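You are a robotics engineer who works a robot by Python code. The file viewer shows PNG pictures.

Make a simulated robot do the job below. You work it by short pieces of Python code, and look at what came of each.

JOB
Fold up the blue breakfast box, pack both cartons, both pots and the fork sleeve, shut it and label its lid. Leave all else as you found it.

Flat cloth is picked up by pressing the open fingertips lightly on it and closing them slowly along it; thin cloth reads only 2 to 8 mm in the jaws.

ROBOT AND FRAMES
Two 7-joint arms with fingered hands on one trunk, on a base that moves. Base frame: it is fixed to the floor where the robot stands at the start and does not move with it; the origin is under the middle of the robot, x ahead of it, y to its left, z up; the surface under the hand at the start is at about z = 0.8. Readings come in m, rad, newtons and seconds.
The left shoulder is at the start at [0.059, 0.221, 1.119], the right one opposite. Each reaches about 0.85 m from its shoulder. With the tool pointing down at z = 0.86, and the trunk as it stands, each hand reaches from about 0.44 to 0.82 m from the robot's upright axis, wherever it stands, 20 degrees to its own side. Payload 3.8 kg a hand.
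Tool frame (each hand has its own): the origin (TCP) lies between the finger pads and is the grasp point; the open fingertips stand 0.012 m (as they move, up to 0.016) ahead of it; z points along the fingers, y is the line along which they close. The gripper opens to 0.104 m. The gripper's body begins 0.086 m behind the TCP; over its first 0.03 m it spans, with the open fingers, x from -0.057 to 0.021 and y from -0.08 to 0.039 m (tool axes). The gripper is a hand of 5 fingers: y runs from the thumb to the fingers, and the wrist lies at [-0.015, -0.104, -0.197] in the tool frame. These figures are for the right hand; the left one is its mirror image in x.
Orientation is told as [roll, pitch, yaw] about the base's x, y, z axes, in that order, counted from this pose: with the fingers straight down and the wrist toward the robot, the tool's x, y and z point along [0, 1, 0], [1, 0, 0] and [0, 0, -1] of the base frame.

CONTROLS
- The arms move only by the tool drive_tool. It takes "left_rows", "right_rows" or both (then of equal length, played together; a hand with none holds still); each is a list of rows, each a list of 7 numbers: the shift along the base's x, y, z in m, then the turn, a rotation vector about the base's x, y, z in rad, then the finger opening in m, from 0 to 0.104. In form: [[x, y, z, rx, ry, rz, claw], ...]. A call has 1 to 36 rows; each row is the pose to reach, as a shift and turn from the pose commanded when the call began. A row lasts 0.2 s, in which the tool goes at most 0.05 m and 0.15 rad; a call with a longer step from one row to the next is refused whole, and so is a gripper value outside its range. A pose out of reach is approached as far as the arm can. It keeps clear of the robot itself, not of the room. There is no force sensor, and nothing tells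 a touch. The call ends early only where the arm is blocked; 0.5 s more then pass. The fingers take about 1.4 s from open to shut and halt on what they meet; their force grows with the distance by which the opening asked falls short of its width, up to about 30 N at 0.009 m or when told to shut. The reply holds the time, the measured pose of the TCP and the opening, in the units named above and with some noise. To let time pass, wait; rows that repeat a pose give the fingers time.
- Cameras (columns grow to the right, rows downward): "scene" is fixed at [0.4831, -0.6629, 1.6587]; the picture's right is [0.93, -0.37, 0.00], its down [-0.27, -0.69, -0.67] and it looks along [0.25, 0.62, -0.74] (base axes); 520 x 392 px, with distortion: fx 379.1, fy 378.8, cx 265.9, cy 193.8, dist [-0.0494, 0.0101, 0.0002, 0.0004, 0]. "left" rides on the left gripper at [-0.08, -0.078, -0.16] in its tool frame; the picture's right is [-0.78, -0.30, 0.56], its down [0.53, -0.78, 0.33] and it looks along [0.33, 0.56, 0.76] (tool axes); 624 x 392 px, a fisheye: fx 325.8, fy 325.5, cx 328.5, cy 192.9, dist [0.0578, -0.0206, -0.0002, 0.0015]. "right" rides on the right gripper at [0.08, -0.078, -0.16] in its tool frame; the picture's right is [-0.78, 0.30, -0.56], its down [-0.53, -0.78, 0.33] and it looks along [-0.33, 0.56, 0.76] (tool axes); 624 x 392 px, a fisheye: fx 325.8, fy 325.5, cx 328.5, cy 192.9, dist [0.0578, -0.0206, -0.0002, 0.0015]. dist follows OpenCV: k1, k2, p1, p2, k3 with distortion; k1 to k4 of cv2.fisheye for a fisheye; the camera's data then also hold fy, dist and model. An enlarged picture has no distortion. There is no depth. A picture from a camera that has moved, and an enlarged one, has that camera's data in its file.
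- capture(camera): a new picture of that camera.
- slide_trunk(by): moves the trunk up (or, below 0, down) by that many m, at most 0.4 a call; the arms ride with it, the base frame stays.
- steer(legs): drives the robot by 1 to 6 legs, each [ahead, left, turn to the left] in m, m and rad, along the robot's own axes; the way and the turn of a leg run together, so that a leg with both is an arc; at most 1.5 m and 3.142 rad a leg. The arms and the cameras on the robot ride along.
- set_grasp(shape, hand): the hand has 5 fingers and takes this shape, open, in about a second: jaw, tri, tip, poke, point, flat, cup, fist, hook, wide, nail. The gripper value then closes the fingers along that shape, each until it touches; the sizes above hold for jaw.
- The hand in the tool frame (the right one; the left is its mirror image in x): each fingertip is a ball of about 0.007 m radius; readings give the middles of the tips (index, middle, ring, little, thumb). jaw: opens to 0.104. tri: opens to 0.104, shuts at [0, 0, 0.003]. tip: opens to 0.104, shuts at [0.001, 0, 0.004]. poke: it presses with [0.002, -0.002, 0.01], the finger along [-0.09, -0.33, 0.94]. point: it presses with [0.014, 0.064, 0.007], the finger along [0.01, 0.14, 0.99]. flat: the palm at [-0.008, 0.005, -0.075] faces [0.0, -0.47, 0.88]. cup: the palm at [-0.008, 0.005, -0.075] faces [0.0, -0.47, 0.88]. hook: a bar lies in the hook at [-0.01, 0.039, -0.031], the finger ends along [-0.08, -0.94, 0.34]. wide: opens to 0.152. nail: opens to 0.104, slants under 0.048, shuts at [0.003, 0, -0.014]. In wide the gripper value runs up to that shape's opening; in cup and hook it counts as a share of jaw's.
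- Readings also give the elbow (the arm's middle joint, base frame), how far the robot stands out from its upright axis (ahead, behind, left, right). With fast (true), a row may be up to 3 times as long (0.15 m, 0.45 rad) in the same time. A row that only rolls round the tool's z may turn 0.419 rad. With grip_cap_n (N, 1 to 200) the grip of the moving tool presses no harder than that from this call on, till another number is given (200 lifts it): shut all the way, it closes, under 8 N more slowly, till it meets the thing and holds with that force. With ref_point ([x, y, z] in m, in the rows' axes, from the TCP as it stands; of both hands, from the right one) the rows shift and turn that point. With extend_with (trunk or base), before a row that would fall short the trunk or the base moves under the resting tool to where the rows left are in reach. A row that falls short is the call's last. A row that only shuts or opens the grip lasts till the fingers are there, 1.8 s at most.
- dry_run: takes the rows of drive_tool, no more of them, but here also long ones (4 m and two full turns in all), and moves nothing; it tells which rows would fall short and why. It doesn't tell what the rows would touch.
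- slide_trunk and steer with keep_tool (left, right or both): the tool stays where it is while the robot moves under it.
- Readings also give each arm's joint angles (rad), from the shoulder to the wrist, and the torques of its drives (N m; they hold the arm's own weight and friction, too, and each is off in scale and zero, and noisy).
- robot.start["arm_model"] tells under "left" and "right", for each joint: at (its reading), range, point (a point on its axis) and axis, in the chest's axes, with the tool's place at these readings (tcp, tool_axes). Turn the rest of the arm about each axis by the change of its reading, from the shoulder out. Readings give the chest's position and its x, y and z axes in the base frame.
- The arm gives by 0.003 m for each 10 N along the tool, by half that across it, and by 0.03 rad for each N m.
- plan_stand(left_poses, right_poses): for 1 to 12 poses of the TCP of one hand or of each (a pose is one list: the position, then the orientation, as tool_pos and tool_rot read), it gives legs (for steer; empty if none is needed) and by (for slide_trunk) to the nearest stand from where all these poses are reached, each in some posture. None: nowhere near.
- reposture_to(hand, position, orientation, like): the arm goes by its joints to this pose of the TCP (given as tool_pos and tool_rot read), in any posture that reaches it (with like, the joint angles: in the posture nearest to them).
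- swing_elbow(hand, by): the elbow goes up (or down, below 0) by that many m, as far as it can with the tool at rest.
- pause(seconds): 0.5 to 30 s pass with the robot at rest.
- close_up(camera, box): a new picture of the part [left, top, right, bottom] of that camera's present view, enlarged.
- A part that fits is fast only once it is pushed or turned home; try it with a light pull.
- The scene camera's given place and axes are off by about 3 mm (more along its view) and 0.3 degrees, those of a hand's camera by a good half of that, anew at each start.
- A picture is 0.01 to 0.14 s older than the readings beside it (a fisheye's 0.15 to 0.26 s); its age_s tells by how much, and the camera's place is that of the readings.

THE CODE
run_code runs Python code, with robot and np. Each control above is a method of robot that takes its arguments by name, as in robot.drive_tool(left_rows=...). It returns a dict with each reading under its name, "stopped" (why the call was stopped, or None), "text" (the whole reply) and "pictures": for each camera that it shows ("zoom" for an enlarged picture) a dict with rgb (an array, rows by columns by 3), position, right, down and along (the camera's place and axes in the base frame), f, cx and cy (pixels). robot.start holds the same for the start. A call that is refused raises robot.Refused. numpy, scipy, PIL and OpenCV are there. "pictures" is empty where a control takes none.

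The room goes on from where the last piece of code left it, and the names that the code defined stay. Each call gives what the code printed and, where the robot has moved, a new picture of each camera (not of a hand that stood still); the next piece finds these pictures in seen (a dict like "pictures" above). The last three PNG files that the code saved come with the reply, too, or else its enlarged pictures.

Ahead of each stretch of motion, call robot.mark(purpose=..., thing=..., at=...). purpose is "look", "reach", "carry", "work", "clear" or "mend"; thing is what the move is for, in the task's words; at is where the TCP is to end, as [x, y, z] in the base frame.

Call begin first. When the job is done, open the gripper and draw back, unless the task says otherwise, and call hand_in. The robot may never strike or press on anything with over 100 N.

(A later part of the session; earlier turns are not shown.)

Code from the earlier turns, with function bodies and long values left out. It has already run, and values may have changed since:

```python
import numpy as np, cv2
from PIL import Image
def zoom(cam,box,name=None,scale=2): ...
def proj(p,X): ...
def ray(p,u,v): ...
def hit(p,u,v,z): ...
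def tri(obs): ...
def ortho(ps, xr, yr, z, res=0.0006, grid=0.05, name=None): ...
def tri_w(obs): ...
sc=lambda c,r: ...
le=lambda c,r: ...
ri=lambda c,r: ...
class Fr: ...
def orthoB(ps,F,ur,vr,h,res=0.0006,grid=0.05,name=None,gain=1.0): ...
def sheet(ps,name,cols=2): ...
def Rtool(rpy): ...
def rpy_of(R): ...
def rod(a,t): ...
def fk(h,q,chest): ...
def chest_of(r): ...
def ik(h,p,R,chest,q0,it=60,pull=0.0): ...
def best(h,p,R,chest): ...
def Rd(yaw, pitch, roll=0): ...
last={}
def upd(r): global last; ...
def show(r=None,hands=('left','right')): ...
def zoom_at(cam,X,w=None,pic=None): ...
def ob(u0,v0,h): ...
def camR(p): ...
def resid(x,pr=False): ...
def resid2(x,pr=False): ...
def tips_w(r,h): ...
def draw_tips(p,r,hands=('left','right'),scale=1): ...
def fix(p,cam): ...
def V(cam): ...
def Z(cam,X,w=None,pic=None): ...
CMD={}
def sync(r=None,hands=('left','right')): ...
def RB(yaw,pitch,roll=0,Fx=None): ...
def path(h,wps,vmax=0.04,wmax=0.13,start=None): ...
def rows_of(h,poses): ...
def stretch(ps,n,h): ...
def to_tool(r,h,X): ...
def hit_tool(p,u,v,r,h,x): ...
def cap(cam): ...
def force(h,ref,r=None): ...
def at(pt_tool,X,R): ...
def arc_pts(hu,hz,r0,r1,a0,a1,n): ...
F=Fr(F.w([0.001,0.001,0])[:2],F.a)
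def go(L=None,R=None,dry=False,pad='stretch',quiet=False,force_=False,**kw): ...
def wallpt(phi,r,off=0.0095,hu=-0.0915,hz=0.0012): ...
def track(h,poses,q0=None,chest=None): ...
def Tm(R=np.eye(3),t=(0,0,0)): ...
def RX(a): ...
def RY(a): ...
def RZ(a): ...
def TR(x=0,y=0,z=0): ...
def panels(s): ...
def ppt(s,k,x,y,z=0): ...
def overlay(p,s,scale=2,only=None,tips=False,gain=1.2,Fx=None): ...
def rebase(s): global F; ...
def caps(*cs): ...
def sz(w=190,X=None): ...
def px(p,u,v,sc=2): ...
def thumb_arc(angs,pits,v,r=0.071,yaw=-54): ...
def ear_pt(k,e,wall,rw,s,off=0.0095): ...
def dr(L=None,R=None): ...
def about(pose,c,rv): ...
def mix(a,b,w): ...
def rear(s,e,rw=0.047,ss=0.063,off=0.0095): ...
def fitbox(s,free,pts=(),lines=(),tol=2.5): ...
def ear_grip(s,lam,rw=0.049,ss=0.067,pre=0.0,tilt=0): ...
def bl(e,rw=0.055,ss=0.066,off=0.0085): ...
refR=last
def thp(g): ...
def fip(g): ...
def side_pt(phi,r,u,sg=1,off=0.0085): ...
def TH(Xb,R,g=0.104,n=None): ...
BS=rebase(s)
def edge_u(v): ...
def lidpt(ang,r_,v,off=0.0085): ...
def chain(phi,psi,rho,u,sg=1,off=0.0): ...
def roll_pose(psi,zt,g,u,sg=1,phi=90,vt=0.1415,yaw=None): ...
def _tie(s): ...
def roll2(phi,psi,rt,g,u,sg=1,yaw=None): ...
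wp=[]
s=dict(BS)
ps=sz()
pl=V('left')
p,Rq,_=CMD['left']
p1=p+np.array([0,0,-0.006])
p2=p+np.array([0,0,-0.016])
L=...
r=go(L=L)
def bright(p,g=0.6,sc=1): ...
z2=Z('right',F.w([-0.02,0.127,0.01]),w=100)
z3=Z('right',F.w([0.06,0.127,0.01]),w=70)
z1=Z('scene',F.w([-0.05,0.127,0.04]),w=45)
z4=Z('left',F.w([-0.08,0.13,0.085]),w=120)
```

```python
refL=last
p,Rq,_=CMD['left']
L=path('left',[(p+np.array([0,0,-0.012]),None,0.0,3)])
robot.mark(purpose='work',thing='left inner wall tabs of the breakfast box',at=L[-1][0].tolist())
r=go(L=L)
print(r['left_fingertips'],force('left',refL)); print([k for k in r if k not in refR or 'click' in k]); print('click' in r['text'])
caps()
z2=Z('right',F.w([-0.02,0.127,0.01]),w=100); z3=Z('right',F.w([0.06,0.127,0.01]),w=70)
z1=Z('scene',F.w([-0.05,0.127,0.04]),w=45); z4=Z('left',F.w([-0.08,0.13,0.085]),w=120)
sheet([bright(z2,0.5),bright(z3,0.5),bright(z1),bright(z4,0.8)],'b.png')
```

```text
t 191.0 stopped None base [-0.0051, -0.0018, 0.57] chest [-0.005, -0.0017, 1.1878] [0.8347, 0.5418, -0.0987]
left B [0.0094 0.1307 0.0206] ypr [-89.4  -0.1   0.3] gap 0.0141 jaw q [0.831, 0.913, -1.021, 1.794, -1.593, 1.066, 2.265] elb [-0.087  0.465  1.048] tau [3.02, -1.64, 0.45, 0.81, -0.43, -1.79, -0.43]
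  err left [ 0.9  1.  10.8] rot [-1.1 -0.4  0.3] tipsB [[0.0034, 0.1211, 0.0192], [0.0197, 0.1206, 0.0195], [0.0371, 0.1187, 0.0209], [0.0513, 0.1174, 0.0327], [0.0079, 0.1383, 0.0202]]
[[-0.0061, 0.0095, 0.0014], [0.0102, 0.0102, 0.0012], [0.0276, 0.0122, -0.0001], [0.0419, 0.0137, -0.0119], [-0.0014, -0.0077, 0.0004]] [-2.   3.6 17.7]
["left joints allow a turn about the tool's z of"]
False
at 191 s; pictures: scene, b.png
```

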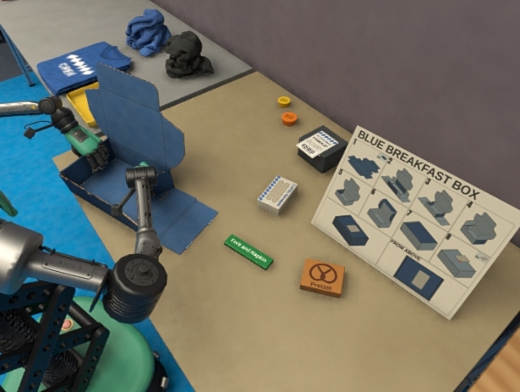

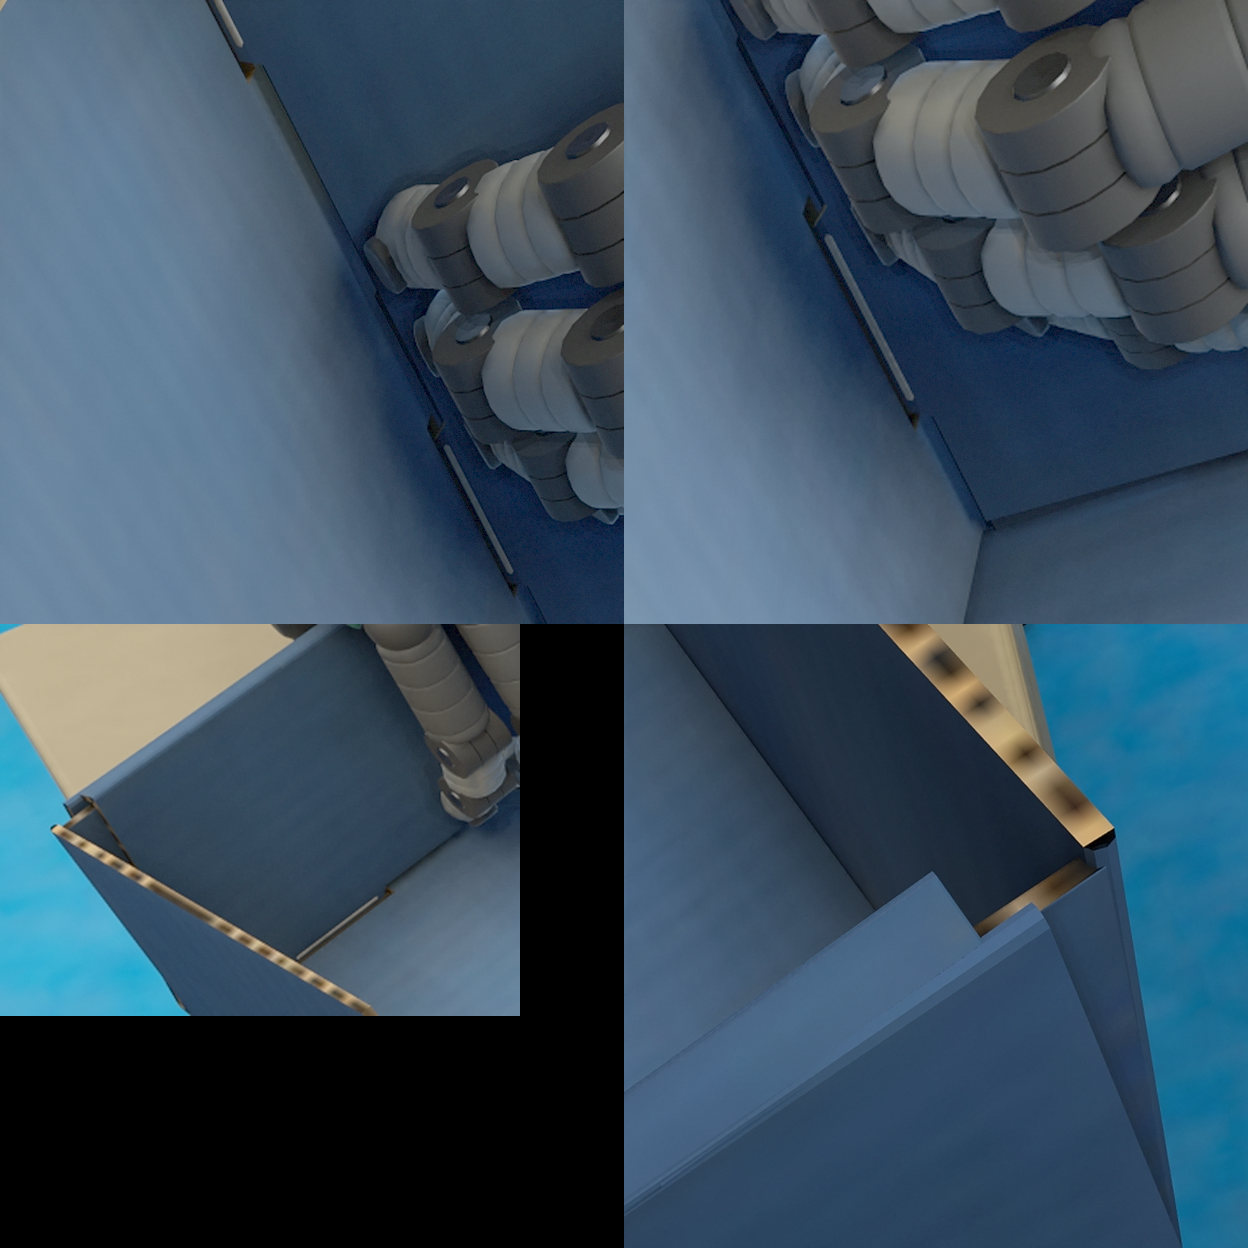

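```python
print(refL['text'][-400:]); print(last['text'][:100])
zz=Z('right',F.w([-0.03,0.127,0.003]),w=50); z3=Z('right',F.w([0.066,0.127,0.003]),w=50)
for z_ in (zz,z3):
    print(F.b(z_['position']), z_['f'], z_['rgb'].shape)
def crop(p,X,r=78,sc=4,g=0.45):
    uv=proj(p,X)[0]; x,y=int(uv[0]),int(uv[1]); im=bright(p,g)[max(0,y-r):y+r,max(0,x-r):x+r]
    return cv2.resize(im,None,fx=sc,fy=sc,interpolation=cv2.INTER_CUBIC)
z4=Z('right',F.w([0.03,0.127,0.003]),w=50)
z1=Z('scene',F.w([-0.035,0.127,0.003]),w=30)
sheet([bright(zz,0.45),bright(z3,0.45),bright(z4,0.45),bright(z1,0.5)],'b.png')
```

```text
.22, 0.31, 0.42, -1.37, 0.15]
right_elbow: [0.3889, -0.2743, 1.0481]
left joints allow a turn about the tool's z of: [5.585, -0.524]
trunk travel left (down, up): [-0.261, 0.196]
robot x, y, heading: [-0.0051, -0.0019, 0.57]
stands out: [0.511, 0.376, 0.516, 0.517]
chest position: [-0.004, -0.0003, 1.1871]
chest axes: [[0.8346, 0.5415, -0.1009], [-0.5444, 0.8388, -0.0012], [0.084, 0.0559, 0.9949]]
t: 191.0
left_tool_pos: [0.291, 0.3421, 0.8206]
left_tool_rot: [0.006, 0.001, -0.918]
left_finger_ga
[-0.11601185 -0.15963963  0.13242149] 2327.8 (624, 624, 3)
[-0.11601185 -0.15963963  0.13242149] 2327.8 (624, 624, 3)
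at 191 s; pictures: b.png
```

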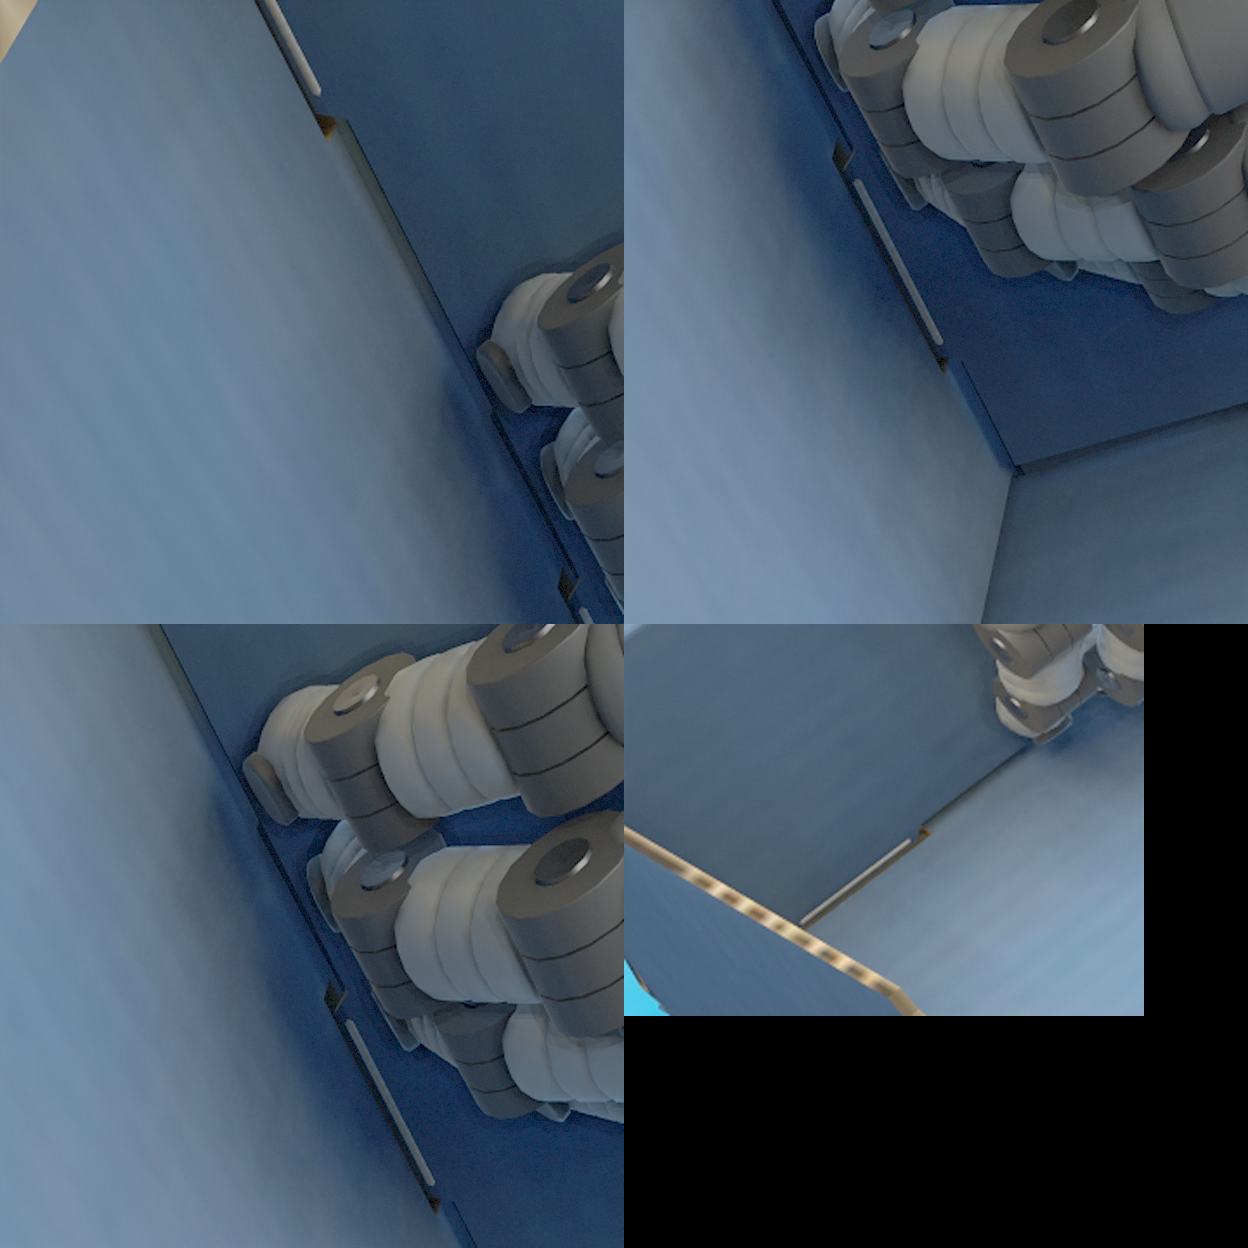

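```python
p,Rq,_=CMD['left']
L=path('left',[(p+np.array([0,0,-0.003]),None,0.0,4)])
robot.mark(purpose='work',thing='left inner wall tabs of the breakfast box',at=L[-1][0].tolist())
r=go(L=L,grip_cap_n=8)
print(r['left_fingertips'],force('left',refL)); print(r['text'][:60], 'click' in r['text'], r['right_finger_gap'], F.b(r['right_tool_pos']))
caps()
zz=Z('right',F.w([-0.03,0.127,0.003]),w=50); z3=Z('right',F.w([0.066,0.127,0.003]),w=50)
z1=Z('scene',F.w([-0.02,0.127,0.05]),w=55); z4=Z('left',F.w([-0.04,0.13,0.085]),w=260)
sheet([bright(zz,0.45),bright(z3,0.45),bright(z1),bright(z4,0.7)],'b.png')
```

```text
t 192.2 stopped None base [-0.005, -0.0019, 0.57] chest [-0.0033, -0.0012, 1.1881] [0.8348, 0.5414, -0.1002]
left B [0.0093 0.1277 0.0124] ypr [-89.4  -0.1   0.3] gap 0.0164 jaw q [0.826, 0.902, -1.028, 1.782, -1.6, 1.058, 2.258] elb [-0.081  0.464  1.042] tau [4.39, -0.05, 2.7, 1.5, -0.06, -0.95, -0.35]
  err left [ 0.8 -2.   5.6] rot [-1.1 -0.3  0.3] tipsB [[0.0037, 0.1185, 0.0118], [0.0205, 0.1164, 0.0105], [0.0371, 0.1167, 0.0123], [0.0513, 0.1144, 0.0245], [0.0086, 0.1387, 0.0109]]
[[-0.0057, 0.0092, 0.0006], [0.0111, 0.0114, 0.0019], [0.0277, 0.0113, 0.0002], [0.0419, 0.0137, -0.0119], [-0.0006, -0.011, 0.0015]] [ 1.3 -1.5  9.9]
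t: 192.2
left_tool_pos: [0.2927, 0.3397, 0.8124]
left_tool_r False 0.0008 [ 0.03038907 -0.09900269  0.0194    ]
at 192 s; pictures: scene, left, b.png
```

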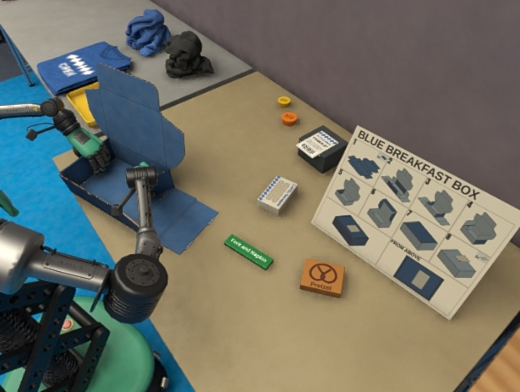

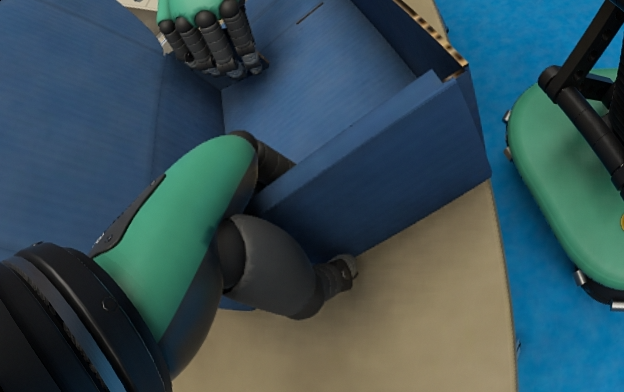

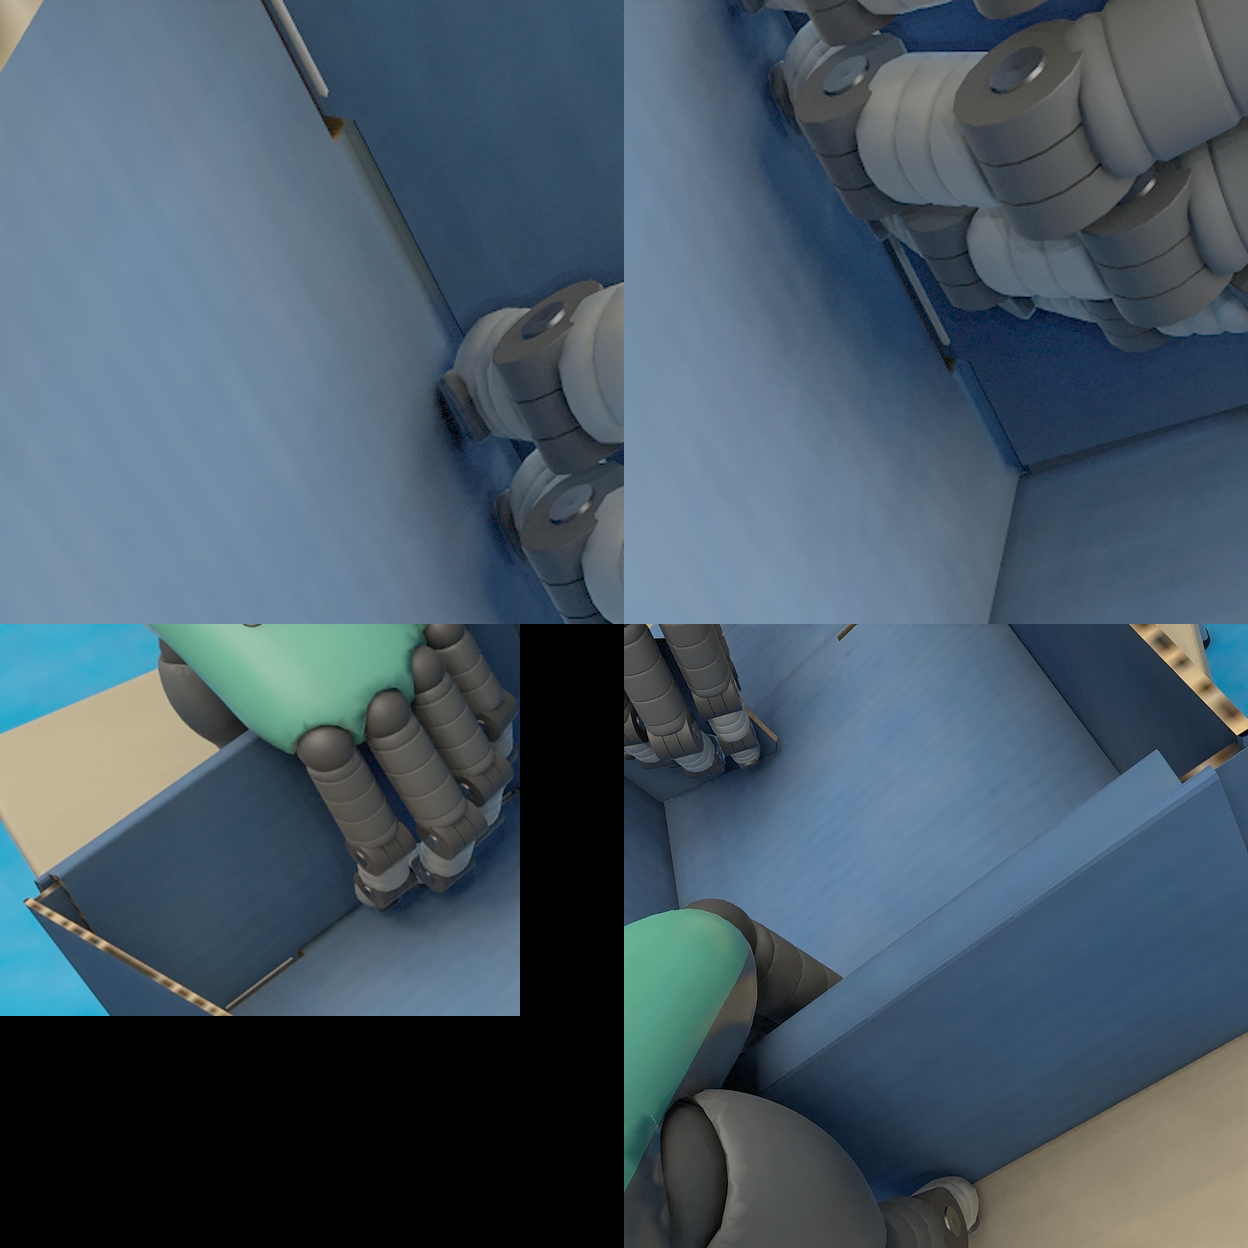

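```python
za=Z('scene',F.w([0.05,-0.305,0.002]),w=24)
zb=Z('right',F.w([0.085,0.127,0.085]),w=52)
zc=Z('scene',F.w([-0.09,0.13,0.083]),w=24)
zd=Z('left',F.w([-0.09,0.13,0.085]),w=70)
sheet([bright(za,0.8),bright(zb,0.5),bright(zc,0.6),bright(zd,0.7)],'b.png')
print(za['f'],za['rgb'].shape,zb['f'],zc['f'],zd['f'])
import os; print(os.getcwd(), os.listdir('.')[:40])
```

```text
5706.0 (392, 520, 3) 2327.8 5706.0 2282.2
/workdir/runs/start0 ['o3.png', 'a1.png', 'now.json', '.link', 'a3.png', 'a2.png', '.new', 'a.png', '.mark', 'c.png', '.shown', 's2.png', 's1.png', 'o1.png', 'printed.txt', 'o2.png', 'pics', 'b.png']
at 192 s; pictures: b.png
```

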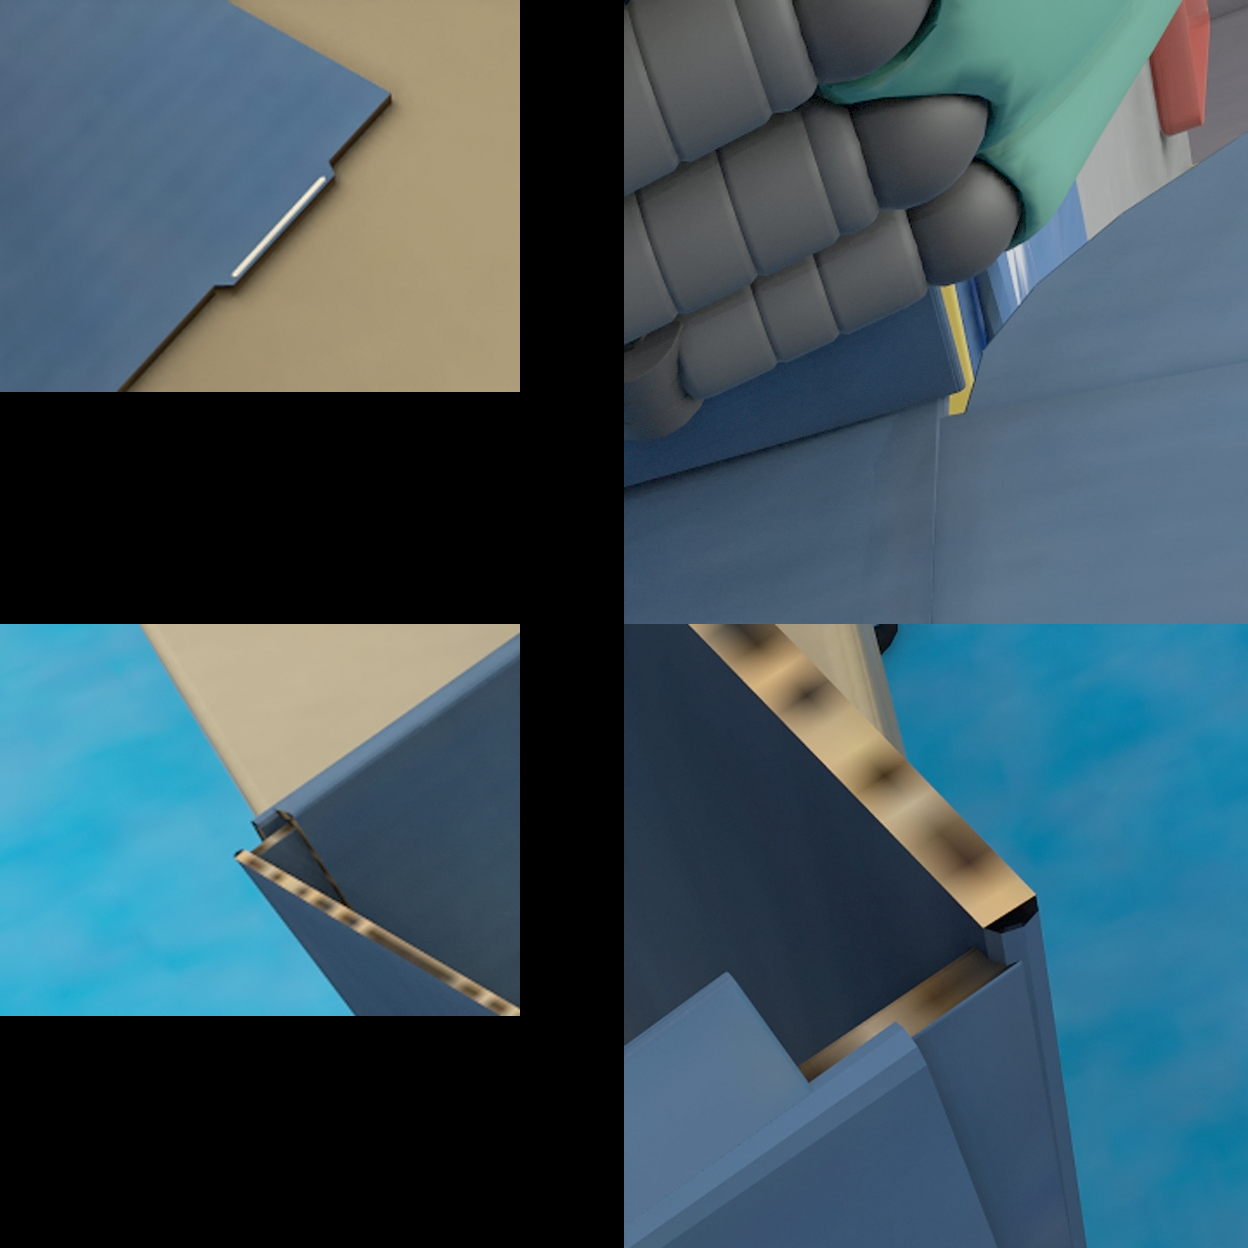

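```python
p,Rq,_=CMD['left']
IT=np.array([-0.006,0.0,0.002]); X=p+Rq@IT
wp=[]
for ro,dz in ((7,0.003),(14,0.002),(21,0.0),(21,-0.004),(21,-0.006)):
    R_=RB(-89.7,-1.2,ro); wp.append((at(IT,X+[0,0,dz],R_),R_,0.0,1))
L=path('left',wp)
robot.mark(purpose='work',thing='left inner wall tabs of the breakfast box',at=L[-1][0].tolist())
r=go(L=L)
print(r['left_fingertips'],force('left',refL)); print(r['text'][:60], 'click' in r['text'], r['right_finger_gap'], F.b(r['right_tool_pos']))
caps()
zz=Z('right',F.w([-0.03,0.127,0.003]),w=50); z3=Z('right',F.w([0.085,0.127,0.085]),w=52)
z1=Z('scene',F.w([-0.02,0.127,0.05]),w=55); z4=Z('left',F.w([-0.04,0.13,0.085]),w=260)
sheet([bright(zz,0.45),bright(z3,0.45),bright(z1),bright(z4,0.7)],'b.png')
```

```text
t 193.7 stopped None base [-0.0051, -0.0019, 0.57] chest [-0.0037, -0.0014, 1.1876] [0.8348, 0.5416, -0.0992]
left B [0.0064 0.1246 0.0127] ypr [-89.8   0.3  21.1] gap 0.0179 jaw q [0.691, 1.049, -1.037, 2.046, -1.963, 0.74, 2.337] elb [-0.131  0.467  1.055] tau [1.65, 2.22, -0.19, -1.51, -0.53, 1.06, -0.28]
  err left [-1.  -5.   9.9] rot [-1.5 -0.1 -0.1] tipsB [[0.0017, 0.1183, 0.0123], [0.0178, 0.1109, 0.0141], [0.0323, 0.1135, 0.0225], [0.0412, 0.1112, 0.0389], [0.0077, 0.1388, 0.0112]]
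[[-0.0045, 0.0063, -0.0013], [0.0111, 0.0138, 0.0028], [0.0277, 0.0113, 0.0002], [0.0419, 0.0137, -0.0119], [0.0008, -0.0142, 0.0018]] [-0.9 -4.7 19.2]
t: 193.7
left_tool_pos: [0.2922, 0.3355, 0.8127]
left_tool_r False 0.0008 [ 0.03083042 -0.10008214  0.0189    ]
at 194 s; pictures: scene, left, b.png
```

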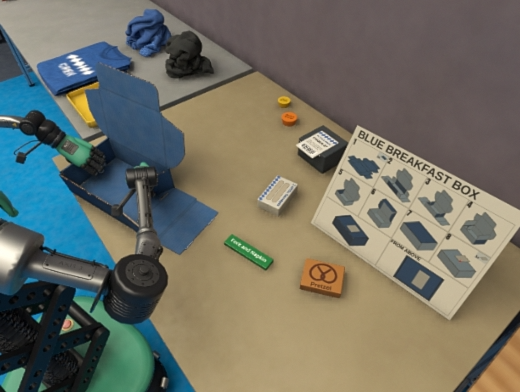

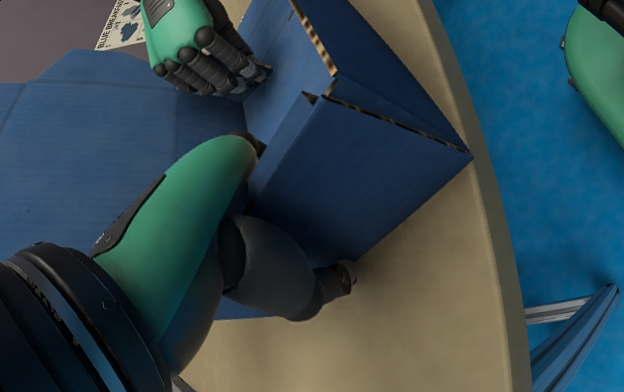

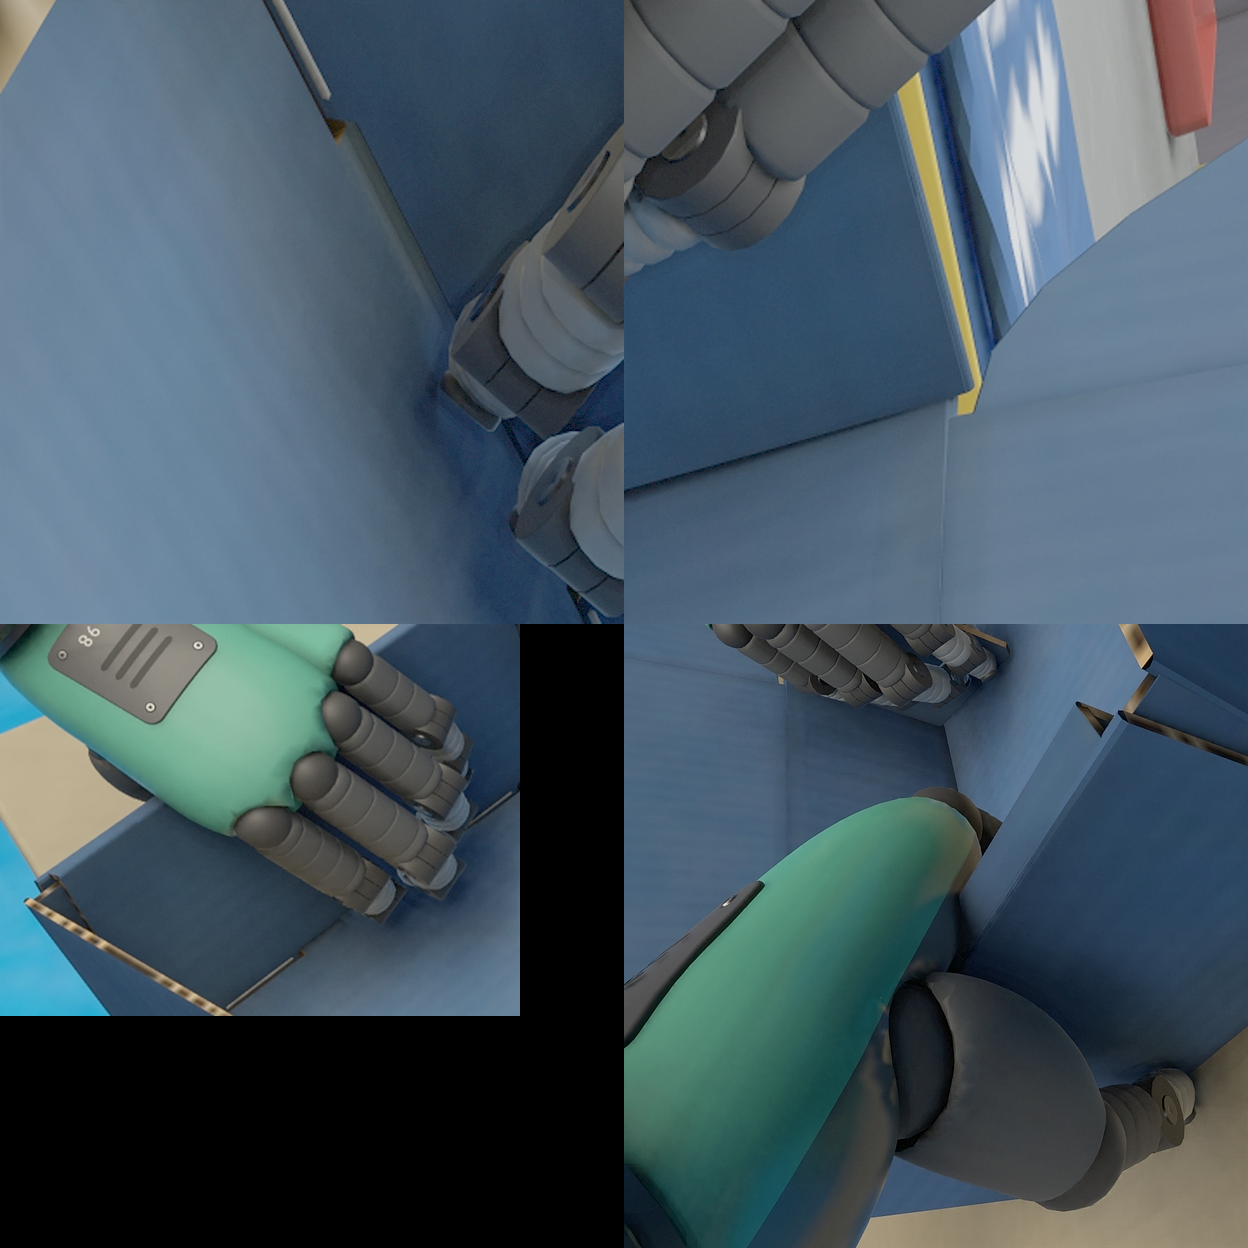

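```python
R_=RB(-89.7,-1.2,14)
wp=[TH([0.008,0.1405,0.016],RB(-89.7,-1.2,19),0.014),TH([0.008,0.142,0.022],R_,0.026),TH([0.008,0.143,0.026],RB(-89.7,-1.2,8),0.036)]
L=path('left',wp)
robot.mark(purpose='work',thing='left inner wall of the breakfast box',at=L[-1][0].tolist())
r=go(L=L,grip_cap_n=200)
caps()
zz=Z('right',F.w([-0.03,0.127,0.003]),w=50); z3=Z('right',F.w([0.085,0.127,0.085]),w=52)
z1=Z('scene',F.w([-0.02,0.127,0.05]),w=55); z4=Z('left',F.w([-0.04,0.13,0.085]),w=260)
sheet([bright(zz,0.45),bright(z3,0.45),bright(z1),bright(z4,0.7)],'b.png')
```

```text
t 194.8 stopped None base [-0.0051, -0.0019, 0.57] chest [-0.0017, -0.0005, 1.1881] [0.8346, 0.5414, -0.1017]
left B [0.0087 0.1151 0.0231] ypr [-89.7  -0.2   7.6] gap 0.0267 jaw q [0.799, 0.941, -1.018, 1.913, -1.731, 0.976, 2.321] elb [-0.094  0.465  1.044] tau [8.49, 0.96, 7.55, 3.49, 0.33, -1.07, -0.1]
  err left [ 0.5 -3.  -4.4] rot [-1.   0.4 -0. ] tipsB [[0.0044, 0.1015, 0.0223], [0.0197, 0.0964, 0.0209], [0.0368, 0.0988, 0.0272], [0.0478, 0.0956, 0.0401], [0.0096, 0.1392, 0.0205]]
at 195 s; pictures: scene, left, b.png
```

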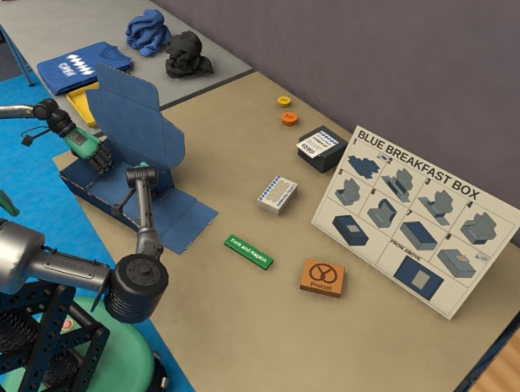

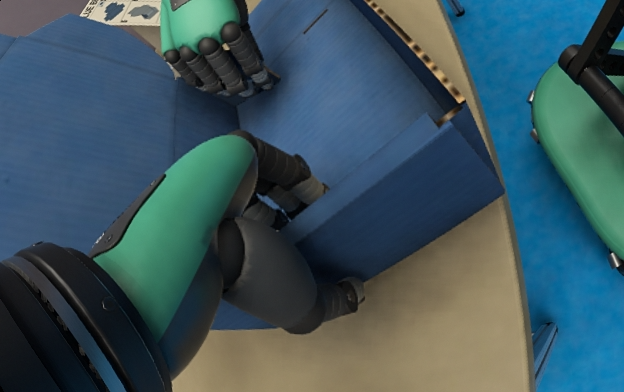

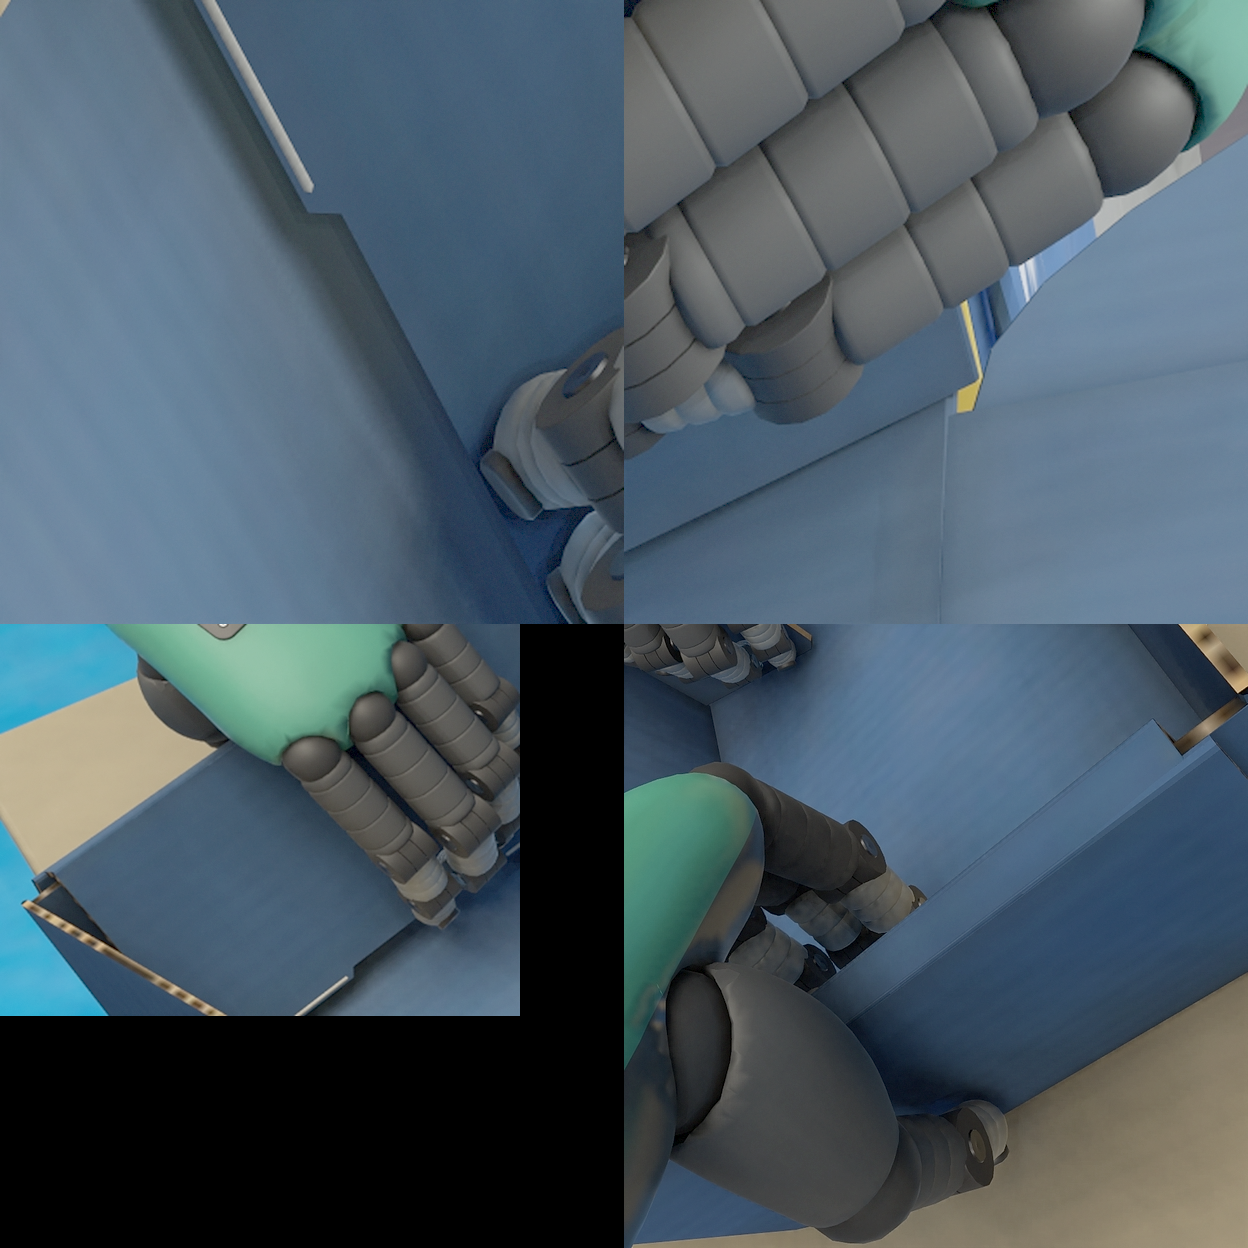

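```python
R_=RB(-89.7,0,-3)
wp=[TH([0.015,0.1435,0.024],RB(-89.7,-0.5,2),0.036),TH([0.021,0.143,0.021],R_,0.030),TH([0.021,0.142,0.021],R_,0.018),TH([0.021,0.1415,0.021],R_,0.008)]
L=path('left',wp); L+= [(L[-1][0],R_,0.0)]
robot.mark(purpose='work',thing='left inner wall of the breakfast box',at=L[-1][0].tolist())
r=go(L=L,grip_cap_n=12)
print(r['left_fingertips'])
caps()
zz=Z('right',F.w([-0.03,0.127,0.003]),w=50); z3=Z('right',F.w([0.085,0.127,0.085]),w=52)
z1=Z('scene',F.w([-0.02,0.127,0.05]),w=55); z4=sz()
sheet([bright(zz,0.45),bright(z3,0.45),bright(z1),bright(z4,0.7)],'b.png')
THS0=np.array([0,-0.008,0.003])
Rp=RB(82,24,-20)
print(F.b(at(THS0,F.w([-0.066,0.1285,0.0975]),Rp)))
T=np.array([[0.006,0.007,0.004],[-0.011,0.007,0.004],[-0.027,0.008,0],[-0.042,0.01,-0.012],[0.01,0.045,-0.06],[-0.05,0.04,-0.06],[0.08,-0.078,-0.16],[-0.015,-0.104,-0.197]])
print(F.b(at(THS0,F.w([-0.066,0.1285,0.0975]),Rp)+T@Rp.T).round(3)); print(F.b(V('left')['position']))
print(best('right',at(THS0,F.w([-0.066,0.1285,0.0975]),Rp),Rp,chest_of(last))[2::2])
```

```text
t 196.9 stopped None base [-0.0051, -0.0019, 0.57] chest [-0.0019, -0.0007, 1.1881] [0.8345, 0.5416, -0.1014]
left B [0.0215 0.129  0.0208] ypr [-89.7   1.3  -2.9] gap 0.0198 jaw q [0.845, 0.862, -0.995, 1.7, -1.529, 1.127, 2.217] elb [-0.071  0.461  1.041] tau [9.25, 0.79, 7.73, 3.84, 0.82, -0.92, -0.1]
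  err left [-0.1 -1.7 -2.2] rot [-1.3 -0.1 -0. ] tipsB [[0.0152, 0.1139, 0.0187], [0.0327, 0.1137, 0.0179], [0.0495, 0.1128, 0.0198], [0.064, 0.1131, 0.0307], [0.0196, 0.1387, 0.0199]]
[[-0.0062, 0.015, 0.0027], [0.0113, 0.0152, 0.0027], [0.028, 0.0163, 0.0], [0.0419, 0.0163, -0.0117], [-0.0018, -0.0098, 0.0008]]
[-0.06615853  0.13474458  0.10332925]
[[-0.069  0.144  0.101]
 [-0.054  0.139  0.106]
 [-0.041  0.135  0.115]
 [-0.031  0.129  0.131]
 [-0.093  0.158  0.17 ]
 [-0.039  0.138  0.187]
 [-0.212  0.033  0.184]
 [-0.143 -0.029  0.235]]
[-0.05083594  0.20961175  0.18089335]
(array([ 0.14289018,  0.14845062, -0.68836231,  2.16982526,  0.59123687,
       -1.06375113, -0.76493833]), np.float64(0.3434447350636787))
at 197 s; pictures: scene, left, b.png
```

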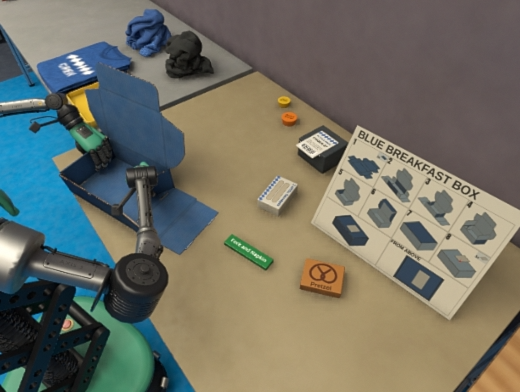

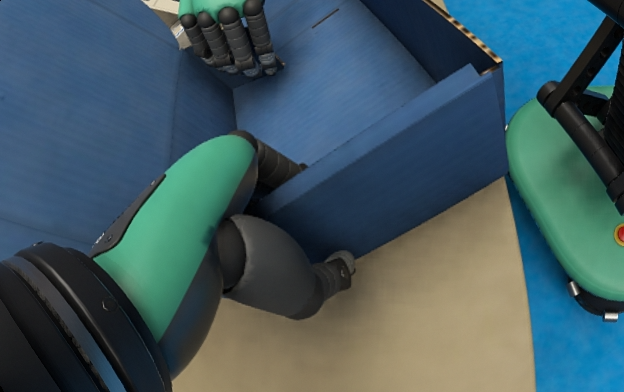

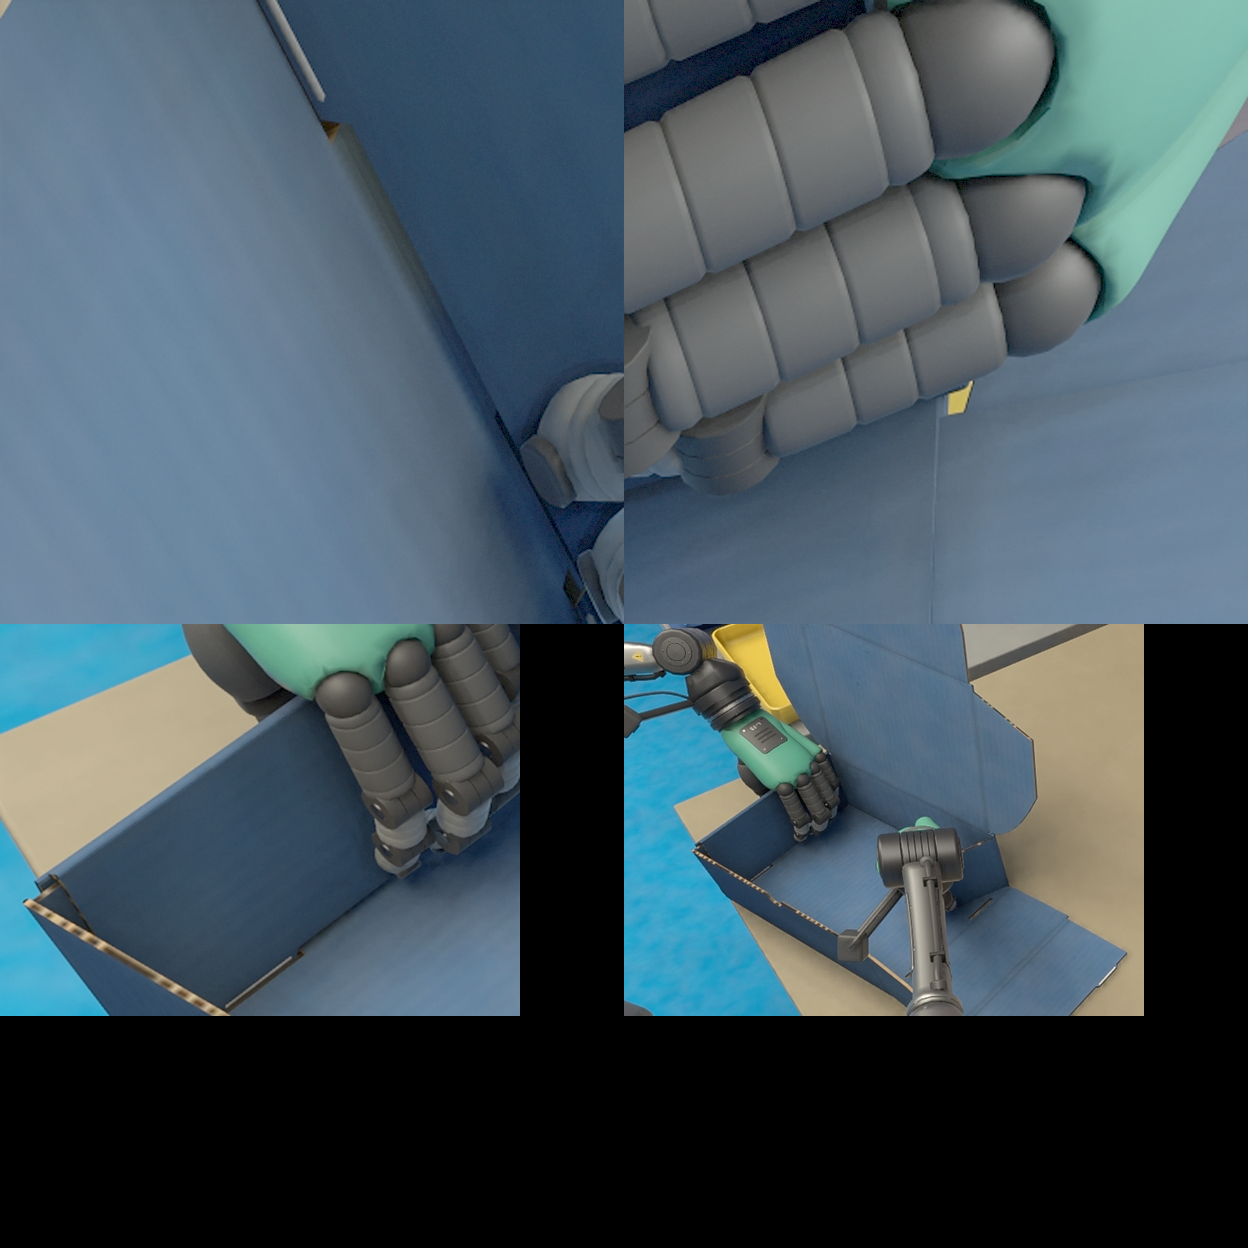

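```python
p,R0_,_=CMD['right']; pb=F.b(p); print(pb)
hover=at(THS0,F.w([-0.066,0.1285,0.108]),Rp)
wp=[(F.w([0.028,-0.101,0.021]),R0_,0.0,1),(F.w([0.027,-0.103,0.026]),R0_,0.016,1),(F.w([0.024,-0.106,0.045]),R0_,0.028,1),(F.w([0.018,-0.106,0.078]),R0_,0.028,1),(F.w([0.008,-0.095,0.108]),RB(82,3,-22),0.024,1),
    (F.w([-0.035,0.0,0.128]),RB(82,14,-21),0.0),(F.w([-0.064,0.10,0.122]),Rp,0.0),(hover,Rp,0.0,2)]
Rr=path('right',wp)
robot.mark(purpose='reach',thing='top of the left wall of the breakfast box',at=hover.tolist())
r=go(R=Rr)
refR2=r
print(r['left_fingertips'],r['right_fingertips'],F.b(r['left_tool_pos']))
caps()
s=dict(BS); s.update(ol=90,sl=62,il=118,f=84,b=85,ebl=90,efl=90,ebr=75)
ps=sz(); Image.fromarray(overlay(ps,s)).save('a.png')
z4=Z('left',F.w([-0.066,0.13,0.095]),w=200); z5=Z('right',F.w([-0.066,0.13,0.06]),w=200)
sheet([bright(z4,0.7),bright(z5,0.6)],'b.png')
```

```text
[ 0.02762992 -0.09968364  0.0103    ]
t 200.6 stopped None base [-0.0051, -0.0019, 0.57] chest [0.0001, -0.0, 1.189] [0.8346, 0.5414, -0.1018]
right B [-0.0658  0.1329  0.1094] ypr [ 81.8  23.5 -19.7] gap 0.0 jaw q [0.686, 0.543, -1.143, 2.185, 0.593, -0.761, -0.145] elb [ 0.353 -0.189  0.974] tau [10.06, -1.44, 5.89, 4.97, -0.12, 0.76, -0.06]
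  err right [ 0.4 -1.8 -4.4] rot [-0.4  0.3 -0.1] tipsB [[-0.07, 0.1359, 0.1052], [-0.0558, 0.1343, 0.11], [-0.04, 0.1295, 0.1199], [-0.0308, 0.1218, 0.1345], [-0.0654, 0.1363, 0.1114]]
[[-0.0058, 0.0115, 0.0033], [0.0106, 0.0117, 0.003], [0.0282, 0.0128, -0.0008], [0.0431, 0.0117, -0.0123], [-0.0009, -0.0083, 0.001]] [[0.006, 0.0005, 0.0029], [-0.0089, 0.0028, 0.0038], [-0.0277, 0.0045, -0.0002], [-0.0426, 0.0045, -0.0117], [0.0, 0.0039, -0.0005]] [0.02262685 0.12734781 0.0207    ]
at 201 s; pictures: scene, right, left, a.png, b.png
```

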